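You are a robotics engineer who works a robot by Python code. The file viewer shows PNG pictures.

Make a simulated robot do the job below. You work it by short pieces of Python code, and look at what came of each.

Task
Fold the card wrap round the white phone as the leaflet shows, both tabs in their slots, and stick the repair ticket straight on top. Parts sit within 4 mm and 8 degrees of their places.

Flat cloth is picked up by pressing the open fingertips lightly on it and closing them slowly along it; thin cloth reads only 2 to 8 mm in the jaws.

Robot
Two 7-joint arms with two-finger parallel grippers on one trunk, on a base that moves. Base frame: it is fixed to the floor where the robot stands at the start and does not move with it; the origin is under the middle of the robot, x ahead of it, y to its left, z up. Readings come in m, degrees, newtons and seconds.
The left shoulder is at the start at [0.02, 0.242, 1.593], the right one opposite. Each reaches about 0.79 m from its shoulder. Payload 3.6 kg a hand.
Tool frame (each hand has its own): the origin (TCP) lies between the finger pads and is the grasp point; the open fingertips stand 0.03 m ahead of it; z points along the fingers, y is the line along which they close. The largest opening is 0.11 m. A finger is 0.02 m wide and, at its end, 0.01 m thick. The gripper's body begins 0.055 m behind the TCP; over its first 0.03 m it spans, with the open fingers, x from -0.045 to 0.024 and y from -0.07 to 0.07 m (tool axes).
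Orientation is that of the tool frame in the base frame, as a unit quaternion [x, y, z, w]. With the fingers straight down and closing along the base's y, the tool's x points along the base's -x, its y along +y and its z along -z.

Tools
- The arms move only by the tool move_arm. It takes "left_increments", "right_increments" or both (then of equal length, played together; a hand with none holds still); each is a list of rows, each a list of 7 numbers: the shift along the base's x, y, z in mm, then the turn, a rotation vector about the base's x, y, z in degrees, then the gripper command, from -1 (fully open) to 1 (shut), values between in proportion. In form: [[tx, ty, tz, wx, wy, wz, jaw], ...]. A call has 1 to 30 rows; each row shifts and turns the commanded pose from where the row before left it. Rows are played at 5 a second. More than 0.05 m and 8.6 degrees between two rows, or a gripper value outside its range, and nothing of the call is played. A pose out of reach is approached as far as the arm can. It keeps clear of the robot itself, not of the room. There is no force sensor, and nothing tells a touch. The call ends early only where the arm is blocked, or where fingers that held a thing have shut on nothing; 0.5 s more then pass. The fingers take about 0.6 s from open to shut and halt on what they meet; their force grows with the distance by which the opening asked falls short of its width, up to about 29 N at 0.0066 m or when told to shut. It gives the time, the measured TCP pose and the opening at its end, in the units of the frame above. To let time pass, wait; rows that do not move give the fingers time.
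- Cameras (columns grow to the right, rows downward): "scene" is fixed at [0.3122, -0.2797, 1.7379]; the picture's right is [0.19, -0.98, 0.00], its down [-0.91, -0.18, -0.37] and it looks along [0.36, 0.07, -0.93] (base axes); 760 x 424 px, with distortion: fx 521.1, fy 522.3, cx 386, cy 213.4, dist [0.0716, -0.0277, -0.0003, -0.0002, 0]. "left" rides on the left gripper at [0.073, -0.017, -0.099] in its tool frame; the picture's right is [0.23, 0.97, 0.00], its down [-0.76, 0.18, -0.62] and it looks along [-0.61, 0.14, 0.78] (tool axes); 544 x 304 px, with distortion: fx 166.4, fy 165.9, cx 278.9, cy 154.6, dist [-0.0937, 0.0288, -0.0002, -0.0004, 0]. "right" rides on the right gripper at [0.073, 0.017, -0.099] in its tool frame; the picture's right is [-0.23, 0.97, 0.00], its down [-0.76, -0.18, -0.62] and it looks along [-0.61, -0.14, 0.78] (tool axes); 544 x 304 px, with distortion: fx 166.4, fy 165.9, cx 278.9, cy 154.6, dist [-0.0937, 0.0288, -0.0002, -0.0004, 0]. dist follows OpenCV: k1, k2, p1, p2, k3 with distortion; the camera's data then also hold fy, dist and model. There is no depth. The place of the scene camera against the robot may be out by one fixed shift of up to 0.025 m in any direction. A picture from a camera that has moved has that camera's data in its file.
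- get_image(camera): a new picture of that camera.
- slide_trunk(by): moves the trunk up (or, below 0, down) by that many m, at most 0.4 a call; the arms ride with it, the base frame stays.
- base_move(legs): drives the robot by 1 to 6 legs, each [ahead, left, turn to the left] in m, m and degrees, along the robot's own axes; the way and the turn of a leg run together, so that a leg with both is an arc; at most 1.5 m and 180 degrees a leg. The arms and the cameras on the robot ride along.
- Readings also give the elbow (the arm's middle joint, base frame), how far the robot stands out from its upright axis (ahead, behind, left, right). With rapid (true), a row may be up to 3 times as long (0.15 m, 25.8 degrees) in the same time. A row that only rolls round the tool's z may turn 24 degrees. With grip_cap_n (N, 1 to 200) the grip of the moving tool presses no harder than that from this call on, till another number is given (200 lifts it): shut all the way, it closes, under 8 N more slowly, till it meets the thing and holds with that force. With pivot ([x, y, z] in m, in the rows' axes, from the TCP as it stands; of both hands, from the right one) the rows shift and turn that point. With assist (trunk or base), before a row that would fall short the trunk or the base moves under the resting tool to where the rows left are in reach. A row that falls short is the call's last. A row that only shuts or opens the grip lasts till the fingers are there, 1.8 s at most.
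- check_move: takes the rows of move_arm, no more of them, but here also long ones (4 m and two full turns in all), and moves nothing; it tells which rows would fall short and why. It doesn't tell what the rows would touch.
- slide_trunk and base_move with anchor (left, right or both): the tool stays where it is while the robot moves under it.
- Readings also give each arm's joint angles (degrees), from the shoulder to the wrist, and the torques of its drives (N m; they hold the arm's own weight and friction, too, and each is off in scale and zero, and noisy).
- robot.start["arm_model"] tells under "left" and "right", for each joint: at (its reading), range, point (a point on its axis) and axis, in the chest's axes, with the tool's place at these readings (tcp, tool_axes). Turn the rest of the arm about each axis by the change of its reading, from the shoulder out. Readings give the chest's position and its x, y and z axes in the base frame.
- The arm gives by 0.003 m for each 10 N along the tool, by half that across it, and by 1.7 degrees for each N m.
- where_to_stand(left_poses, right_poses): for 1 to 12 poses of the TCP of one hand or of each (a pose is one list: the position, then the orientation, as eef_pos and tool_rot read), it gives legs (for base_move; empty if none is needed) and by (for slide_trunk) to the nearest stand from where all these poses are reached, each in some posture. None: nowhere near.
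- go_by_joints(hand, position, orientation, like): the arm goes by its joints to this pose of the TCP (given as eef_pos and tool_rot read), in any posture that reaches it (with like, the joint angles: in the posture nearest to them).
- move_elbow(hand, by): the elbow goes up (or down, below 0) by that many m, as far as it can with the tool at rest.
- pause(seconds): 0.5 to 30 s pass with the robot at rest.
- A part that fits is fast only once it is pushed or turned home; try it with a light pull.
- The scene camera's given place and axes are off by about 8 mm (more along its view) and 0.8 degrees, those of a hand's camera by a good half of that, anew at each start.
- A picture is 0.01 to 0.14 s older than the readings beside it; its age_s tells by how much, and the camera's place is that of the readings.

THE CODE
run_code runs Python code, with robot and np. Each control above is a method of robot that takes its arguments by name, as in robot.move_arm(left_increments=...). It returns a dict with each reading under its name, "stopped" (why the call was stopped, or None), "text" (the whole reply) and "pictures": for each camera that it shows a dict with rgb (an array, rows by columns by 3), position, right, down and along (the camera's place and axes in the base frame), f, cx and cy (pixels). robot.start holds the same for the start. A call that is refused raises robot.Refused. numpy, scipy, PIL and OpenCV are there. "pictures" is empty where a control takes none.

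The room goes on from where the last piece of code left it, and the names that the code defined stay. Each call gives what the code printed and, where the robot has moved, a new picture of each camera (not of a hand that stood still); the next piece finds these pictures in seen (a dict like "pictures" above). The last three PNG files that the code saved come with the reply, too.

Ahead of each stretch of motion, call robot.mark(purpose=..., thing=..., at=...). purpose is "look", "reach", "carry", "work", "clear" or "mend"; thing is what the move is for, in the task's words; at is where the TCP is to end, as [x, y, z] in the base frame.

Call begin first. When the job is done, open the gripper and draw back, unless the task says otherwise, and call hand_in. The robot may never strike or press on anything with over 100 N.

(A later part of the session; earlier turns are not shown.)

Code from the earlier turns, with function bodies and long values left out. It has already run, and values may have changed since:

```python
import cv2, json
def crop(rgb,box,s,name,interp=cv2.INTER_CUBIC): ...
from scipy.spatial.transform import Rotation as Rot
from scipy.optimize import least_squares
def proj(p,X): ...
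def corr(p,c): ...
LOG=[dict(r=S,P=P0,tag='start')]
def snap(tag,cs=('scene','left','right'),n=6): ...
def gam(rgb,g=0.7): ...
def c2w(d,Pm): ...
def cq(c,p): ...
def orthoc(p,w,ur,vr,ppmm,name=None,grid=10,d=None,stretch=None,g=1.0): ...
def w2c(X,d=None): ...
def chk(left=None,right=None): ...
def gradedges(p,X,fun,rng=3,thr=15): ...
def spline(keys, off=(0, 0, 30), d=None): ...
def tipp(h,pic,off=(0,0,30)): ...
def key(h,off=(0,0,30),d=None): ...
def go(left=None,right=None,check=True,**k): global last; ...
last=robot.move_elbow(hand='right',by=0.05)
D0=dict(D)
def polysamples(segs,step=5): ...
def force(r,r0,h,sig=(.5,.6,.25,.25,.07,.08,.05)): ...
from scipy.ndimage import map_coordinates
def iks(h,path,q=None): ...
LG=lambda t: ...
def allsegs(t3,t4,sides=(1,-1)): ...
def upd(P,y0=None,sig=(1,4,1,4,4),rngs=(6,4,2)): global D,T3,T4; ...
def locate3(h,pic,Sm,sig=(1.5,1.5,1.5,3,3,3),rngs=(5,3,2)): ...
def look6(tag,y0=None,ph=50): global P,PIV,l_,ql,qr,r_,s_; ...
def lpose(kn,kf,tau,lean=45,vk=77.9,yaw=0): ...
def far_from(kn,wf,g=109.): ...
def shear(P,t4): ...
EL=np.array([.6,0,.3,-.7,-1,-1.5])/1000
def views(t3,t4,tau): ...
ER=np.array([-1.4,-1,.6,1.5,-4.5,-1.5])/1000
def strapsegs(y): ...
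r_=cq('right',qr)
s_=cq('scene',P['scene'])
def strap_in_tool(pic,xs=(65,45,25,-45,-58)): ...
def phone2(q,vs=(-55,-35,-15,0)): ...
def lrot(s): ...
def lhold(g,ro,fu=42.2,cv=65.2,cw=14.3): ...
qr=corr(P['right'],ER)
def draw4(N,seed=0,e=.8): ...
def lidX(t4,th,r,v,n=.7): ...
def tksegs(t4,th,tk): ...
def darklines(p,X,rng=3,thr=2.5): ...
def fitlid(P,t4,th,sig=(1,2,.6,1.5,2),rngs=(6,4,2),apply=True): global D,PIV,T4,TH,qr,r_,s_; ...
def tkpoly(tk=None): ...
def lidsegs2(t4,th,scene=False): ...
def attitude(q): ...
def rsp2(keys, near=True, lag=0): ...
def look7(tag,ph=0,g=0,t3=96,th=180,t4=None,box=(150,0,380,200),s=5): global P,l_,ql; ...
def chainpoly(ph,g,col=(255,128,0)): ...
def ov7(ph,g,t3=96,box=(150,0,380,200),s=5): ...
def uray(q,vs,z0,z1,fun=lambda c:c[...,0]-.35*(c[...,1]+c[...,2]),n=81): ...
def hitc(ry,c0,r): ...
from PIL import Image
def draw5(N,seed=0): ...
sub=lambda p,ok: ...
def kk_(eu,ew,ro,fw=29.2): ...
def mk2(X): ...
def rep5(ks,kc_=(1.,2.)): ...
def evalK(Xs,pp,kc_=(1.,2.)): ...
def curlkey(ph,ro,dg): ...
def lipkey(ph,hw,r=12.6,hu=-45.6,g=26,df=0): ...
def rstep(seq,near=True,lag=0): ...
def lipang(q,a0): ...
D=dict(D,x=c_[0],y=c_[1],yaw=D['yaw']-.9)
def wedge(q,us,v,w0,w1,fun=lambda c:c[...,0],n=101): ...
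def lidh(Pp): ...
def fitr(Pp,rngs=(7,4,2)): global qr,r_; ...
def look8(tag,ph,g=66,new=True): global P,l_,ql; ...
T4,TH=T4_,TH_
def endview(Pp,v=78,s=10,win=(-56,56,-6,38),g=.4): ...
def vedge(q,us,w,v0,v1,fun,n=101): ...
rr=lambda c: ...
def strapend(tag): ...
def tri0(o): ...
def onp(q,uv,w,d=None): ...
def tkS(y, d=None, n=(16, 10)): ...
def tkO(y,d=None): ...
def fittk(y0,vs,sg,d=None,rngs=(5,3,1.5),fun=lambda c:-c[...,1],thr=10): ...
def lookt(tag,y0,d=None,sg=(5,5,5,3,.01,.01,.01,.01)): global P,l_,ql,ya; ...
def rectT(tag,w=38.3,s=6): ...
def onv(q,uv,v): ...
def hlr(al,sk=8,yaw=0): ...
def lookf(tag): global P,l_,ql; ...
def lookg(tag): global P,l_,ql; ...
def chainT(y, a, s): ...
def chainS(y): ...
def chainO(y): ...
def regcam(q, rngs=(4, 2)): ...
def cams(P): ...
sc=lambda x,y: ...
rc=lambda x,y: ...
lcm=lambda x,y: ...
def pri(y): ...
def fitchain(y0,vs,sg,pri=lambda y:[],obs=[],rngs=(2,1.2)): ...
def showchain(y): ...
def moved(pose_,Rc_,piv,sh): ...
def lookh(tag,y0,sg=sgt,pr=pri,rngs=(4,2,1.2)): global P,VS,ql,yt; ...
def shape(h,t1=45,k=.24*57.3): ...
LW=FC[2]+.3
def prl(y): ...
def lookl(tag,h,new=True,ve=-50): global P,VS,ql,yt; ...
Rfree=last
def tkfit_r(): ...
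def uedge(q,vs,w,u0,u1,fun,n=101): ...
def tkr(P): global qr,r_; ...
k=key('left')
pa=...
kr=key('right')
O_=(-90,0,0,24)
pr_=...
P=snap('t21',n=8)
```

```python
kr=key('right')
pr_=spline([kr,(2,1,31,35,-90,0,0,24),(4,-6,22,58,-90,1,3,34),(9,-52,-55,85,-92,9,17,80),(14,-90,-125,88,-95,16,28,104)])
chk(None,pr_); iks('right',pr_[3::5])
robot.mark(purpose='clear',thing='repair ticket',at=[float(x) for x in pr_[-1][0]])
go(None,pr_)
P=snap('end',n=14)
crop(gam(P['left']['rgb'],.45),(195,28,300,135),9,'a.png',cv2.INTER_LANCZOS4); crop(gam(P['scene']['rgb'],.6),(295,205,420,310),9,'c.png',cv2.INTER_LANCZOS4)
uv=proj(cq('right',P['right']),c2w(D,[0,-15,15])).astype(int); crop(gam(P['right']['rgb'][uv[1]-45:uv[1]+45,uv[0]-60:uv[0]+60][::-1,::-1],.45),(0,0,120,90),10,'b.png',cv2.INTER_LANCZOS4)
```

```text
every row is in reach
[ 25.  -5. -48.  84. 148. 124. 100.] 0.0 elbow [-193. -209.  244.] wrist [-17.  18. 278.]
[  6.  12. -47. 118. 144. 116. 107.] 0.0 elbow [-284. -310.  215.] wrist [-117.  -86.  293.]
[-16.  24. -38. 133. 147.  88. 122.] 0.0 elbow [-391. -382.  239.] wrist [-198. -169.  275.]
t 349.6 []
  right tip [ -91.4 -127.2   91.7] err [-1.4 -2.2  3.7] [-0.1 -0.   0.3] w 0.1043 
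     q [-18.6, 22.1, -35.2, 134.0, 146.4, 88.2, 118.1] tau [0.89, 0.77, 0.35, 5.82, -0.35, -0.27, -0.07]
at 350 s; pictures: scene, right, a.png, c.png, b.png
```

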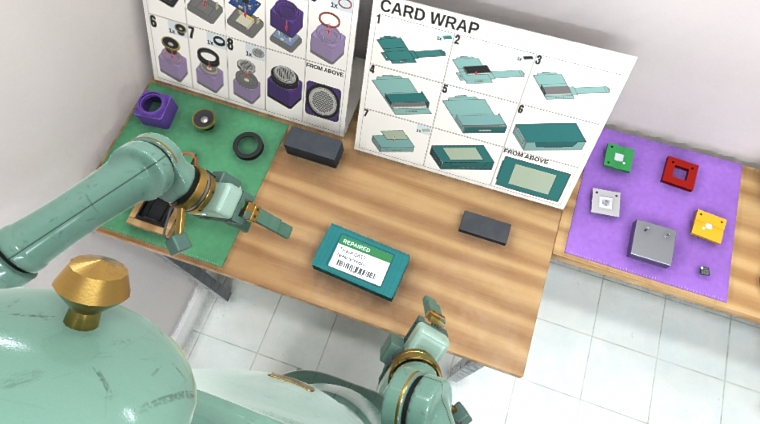

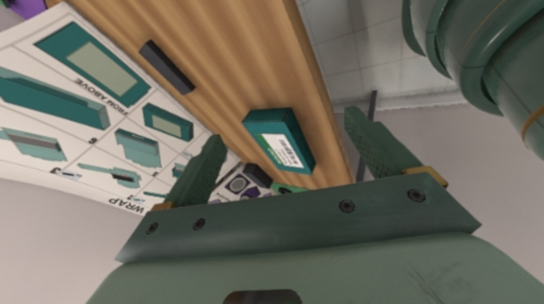

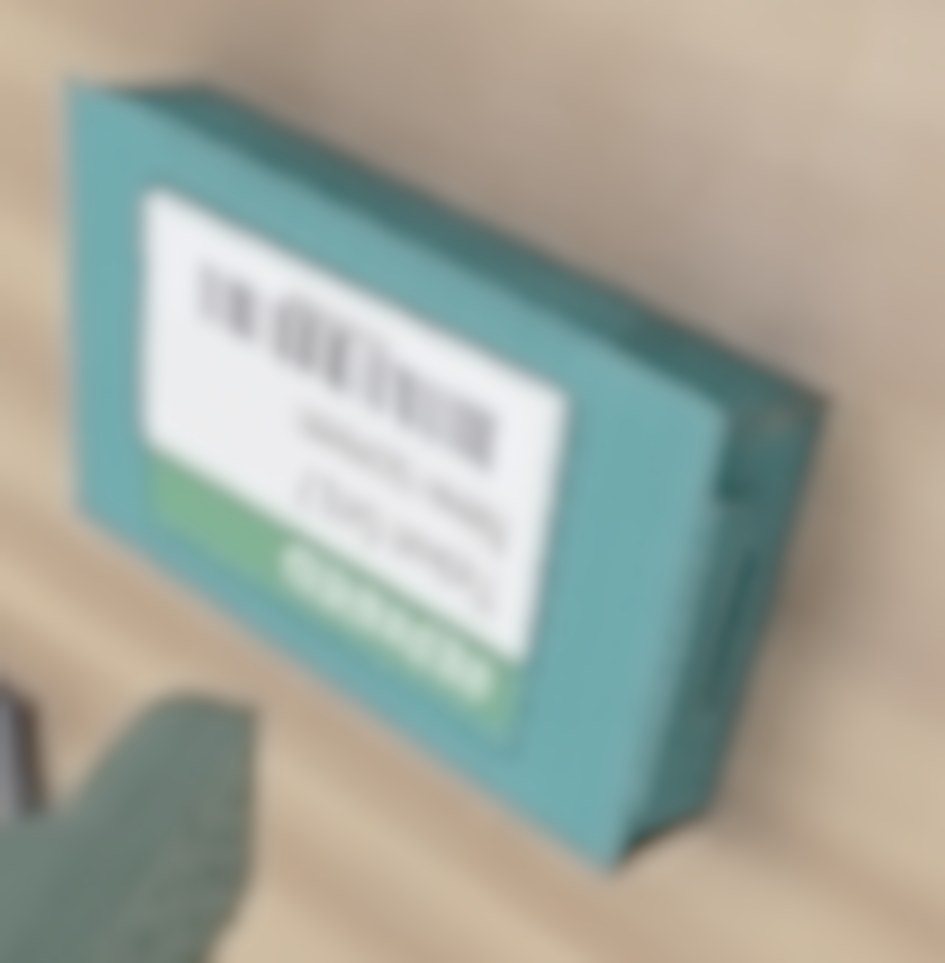

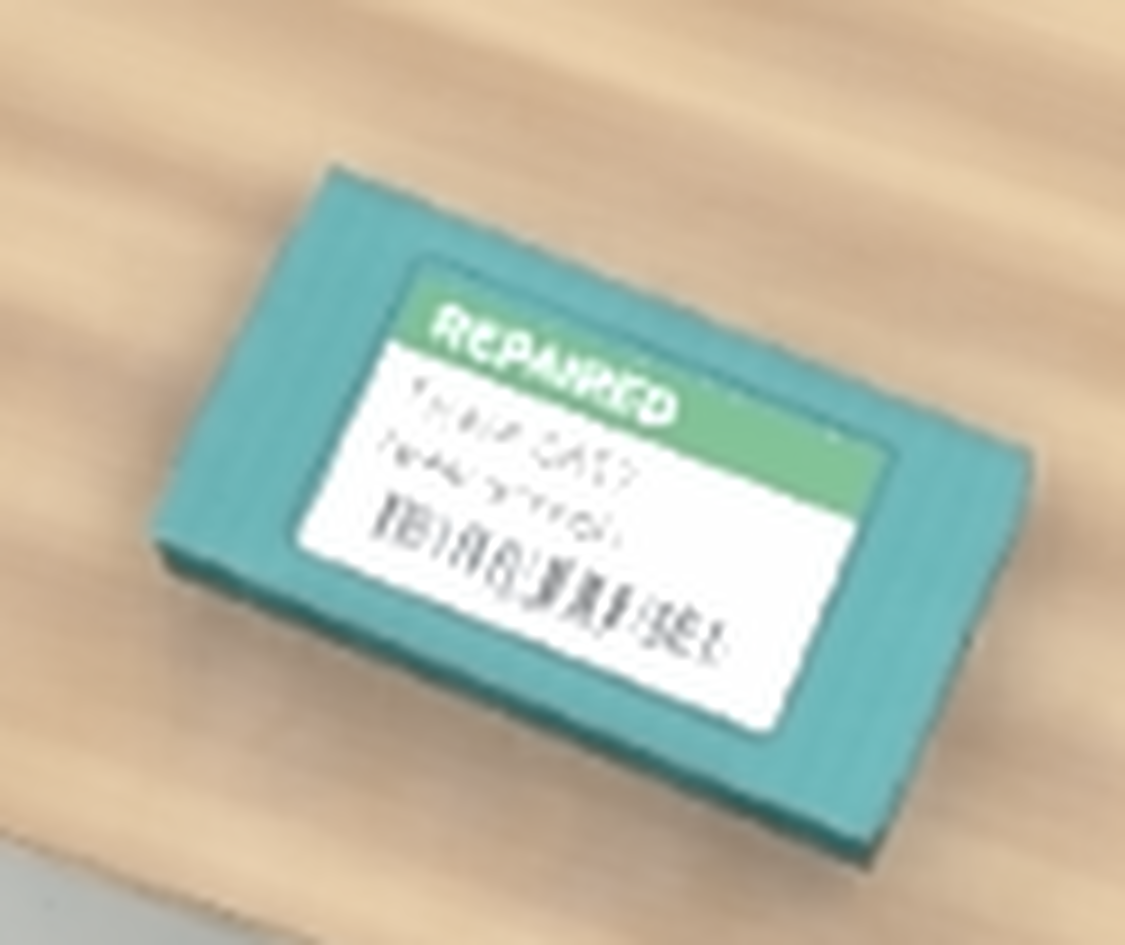

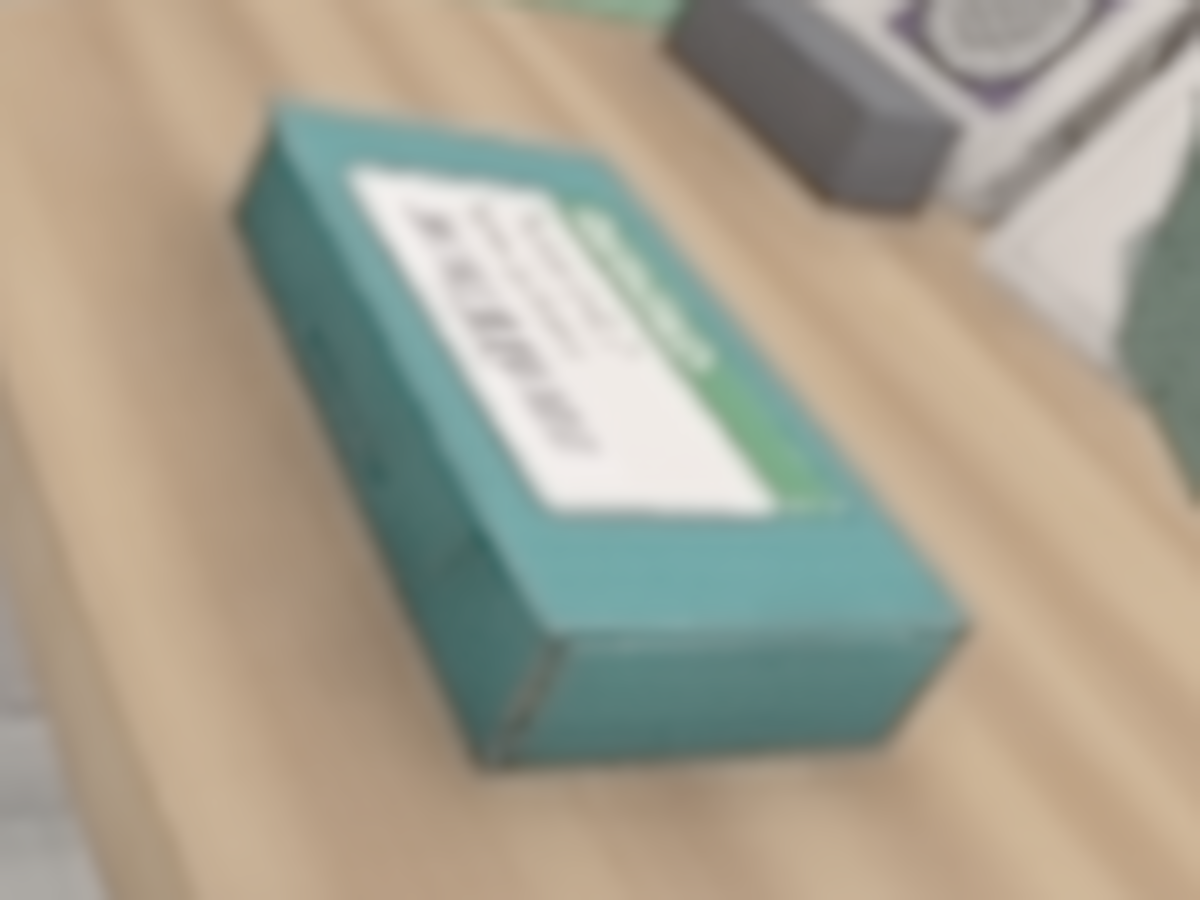

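```python
def sideview(Pp,u=-41.9,s=7):
    q=cq('left',corr(Pp['left'],EL)); vs=np.arange(88,-88,-1/s); ws=np.arange(36,-8,-1/s); V,W=np.meshgrid(vs,ws); print(w2c(q['position']).round(0))
    uv=proj(q,c2w(D,np.stack([0*V+u,V,W],-1))).astype(np.float32); im=cv2.remap(q['rgb'].astype(np.float32),uv[...,0],uv[...,1],cv2.INTER_LANCZOS4); g=im[...,1:].mean(2); m=np.median(g[int(14*s):int(32*s),int(30*s):int(140*s)]); im=np.dstack([np.clip((g-m)*9+128,0,255).astype(np.uint8)]*3)
    for v in range(-80,81,10):
        for w in(0,10,20,30): cv2.circle(im,(int((88-v)*s),int((36-w)*s)),1,(255,255,0),-1)
    return im
Image.fromarray(np.vstack([sideview(LG(t)['P']) for t in('t18','t19')])).save('a.png')
Dold=dict(D); fitlid(P,T4,180,sig=(3,3,2,3,.5),rngs=(4,2,1.5)); print('card',w2c(c2w(D,[0,0,0]),D0).round(1),round(D['yaw']-D0['yaw'],1),'wall 4',T4); FC=lidX(T4,TH,41.8,0)
def X(y):
    S=polysamples([([-30,-50,0],[-30,50,0],[-1,0,0],20),([-30,-50,0],[14,-50,0],[0,-1,0],10),([-30,50,0],[14,50,0],[0,1,0],10),([14.5,-50,0],[14.5,50,0],[1,0,0],20)]); return c2w(D,S@Rot.from_euler('z',y[2],degrees=True).as_matrix().T+[y[0],y[1],LW])
y=np.array([FC[0],0,0.])
for rng in(2,1.5):
    m=gradedges(s_,X(y),lambda c:-c[...,0],rng,25); y=least_squares(lambda z:((proj(s_,X(z)[m[:,0].astype(int),0])-m[:,1:3])*m[:,3:5]).sum(1)+.3,y,loss='cauchy',f_scale=.4).x
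print('ticket vs frame',(y-[FC[0],0,0]).round(1),'strap',strapend('end'))
q0=LOG[0]['P']['scene'] if 'scene' in LOG[0]['P'] else robot.start['pictures']['scene']
Image.fromarray(np.vstack([orthoc(cq('scene',q),0,(-110,330),(-700,560),1,grid=0,d=D0)[0] for q in(robot.start['pictures']['scene'],P['scene'])])).save('b.png')
```

```text
[-112.  103.  142.]
[-110.  107.  142.]
lid fit [57, 18, 20, 1] rms 0.55 [  1.3   1.6  -1.   90.8 180.1  -1.5   0.1   0.7   3.   -4.4  -1.4]
card [  4.1 -29.6   0. ] -4.5 wall 4 90.78929945775909
ticket vs frame [-1.3 -1.8  1.4] strap (np.float64(79.13), np.float64(84.73), np.float64(-80.03))
at 350 s; pictures: a.png, b.png
```

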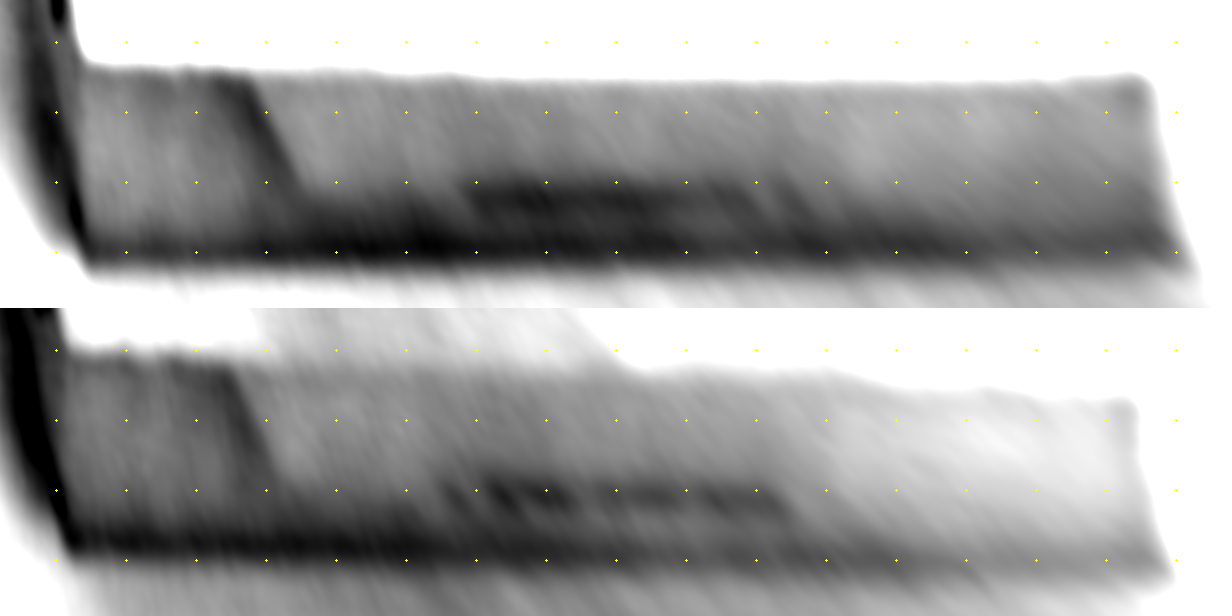

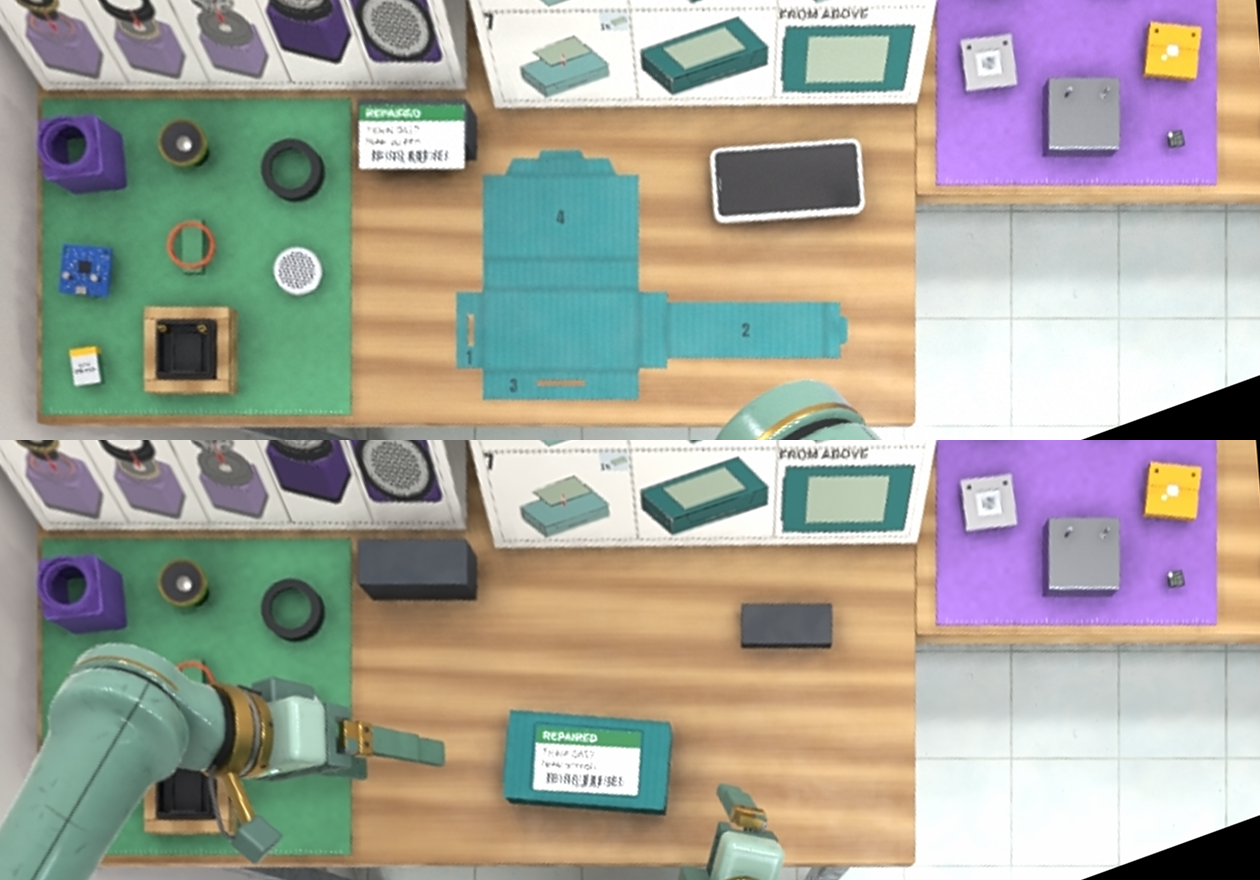

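Request:
hand_in()

```text
Handed in.
```

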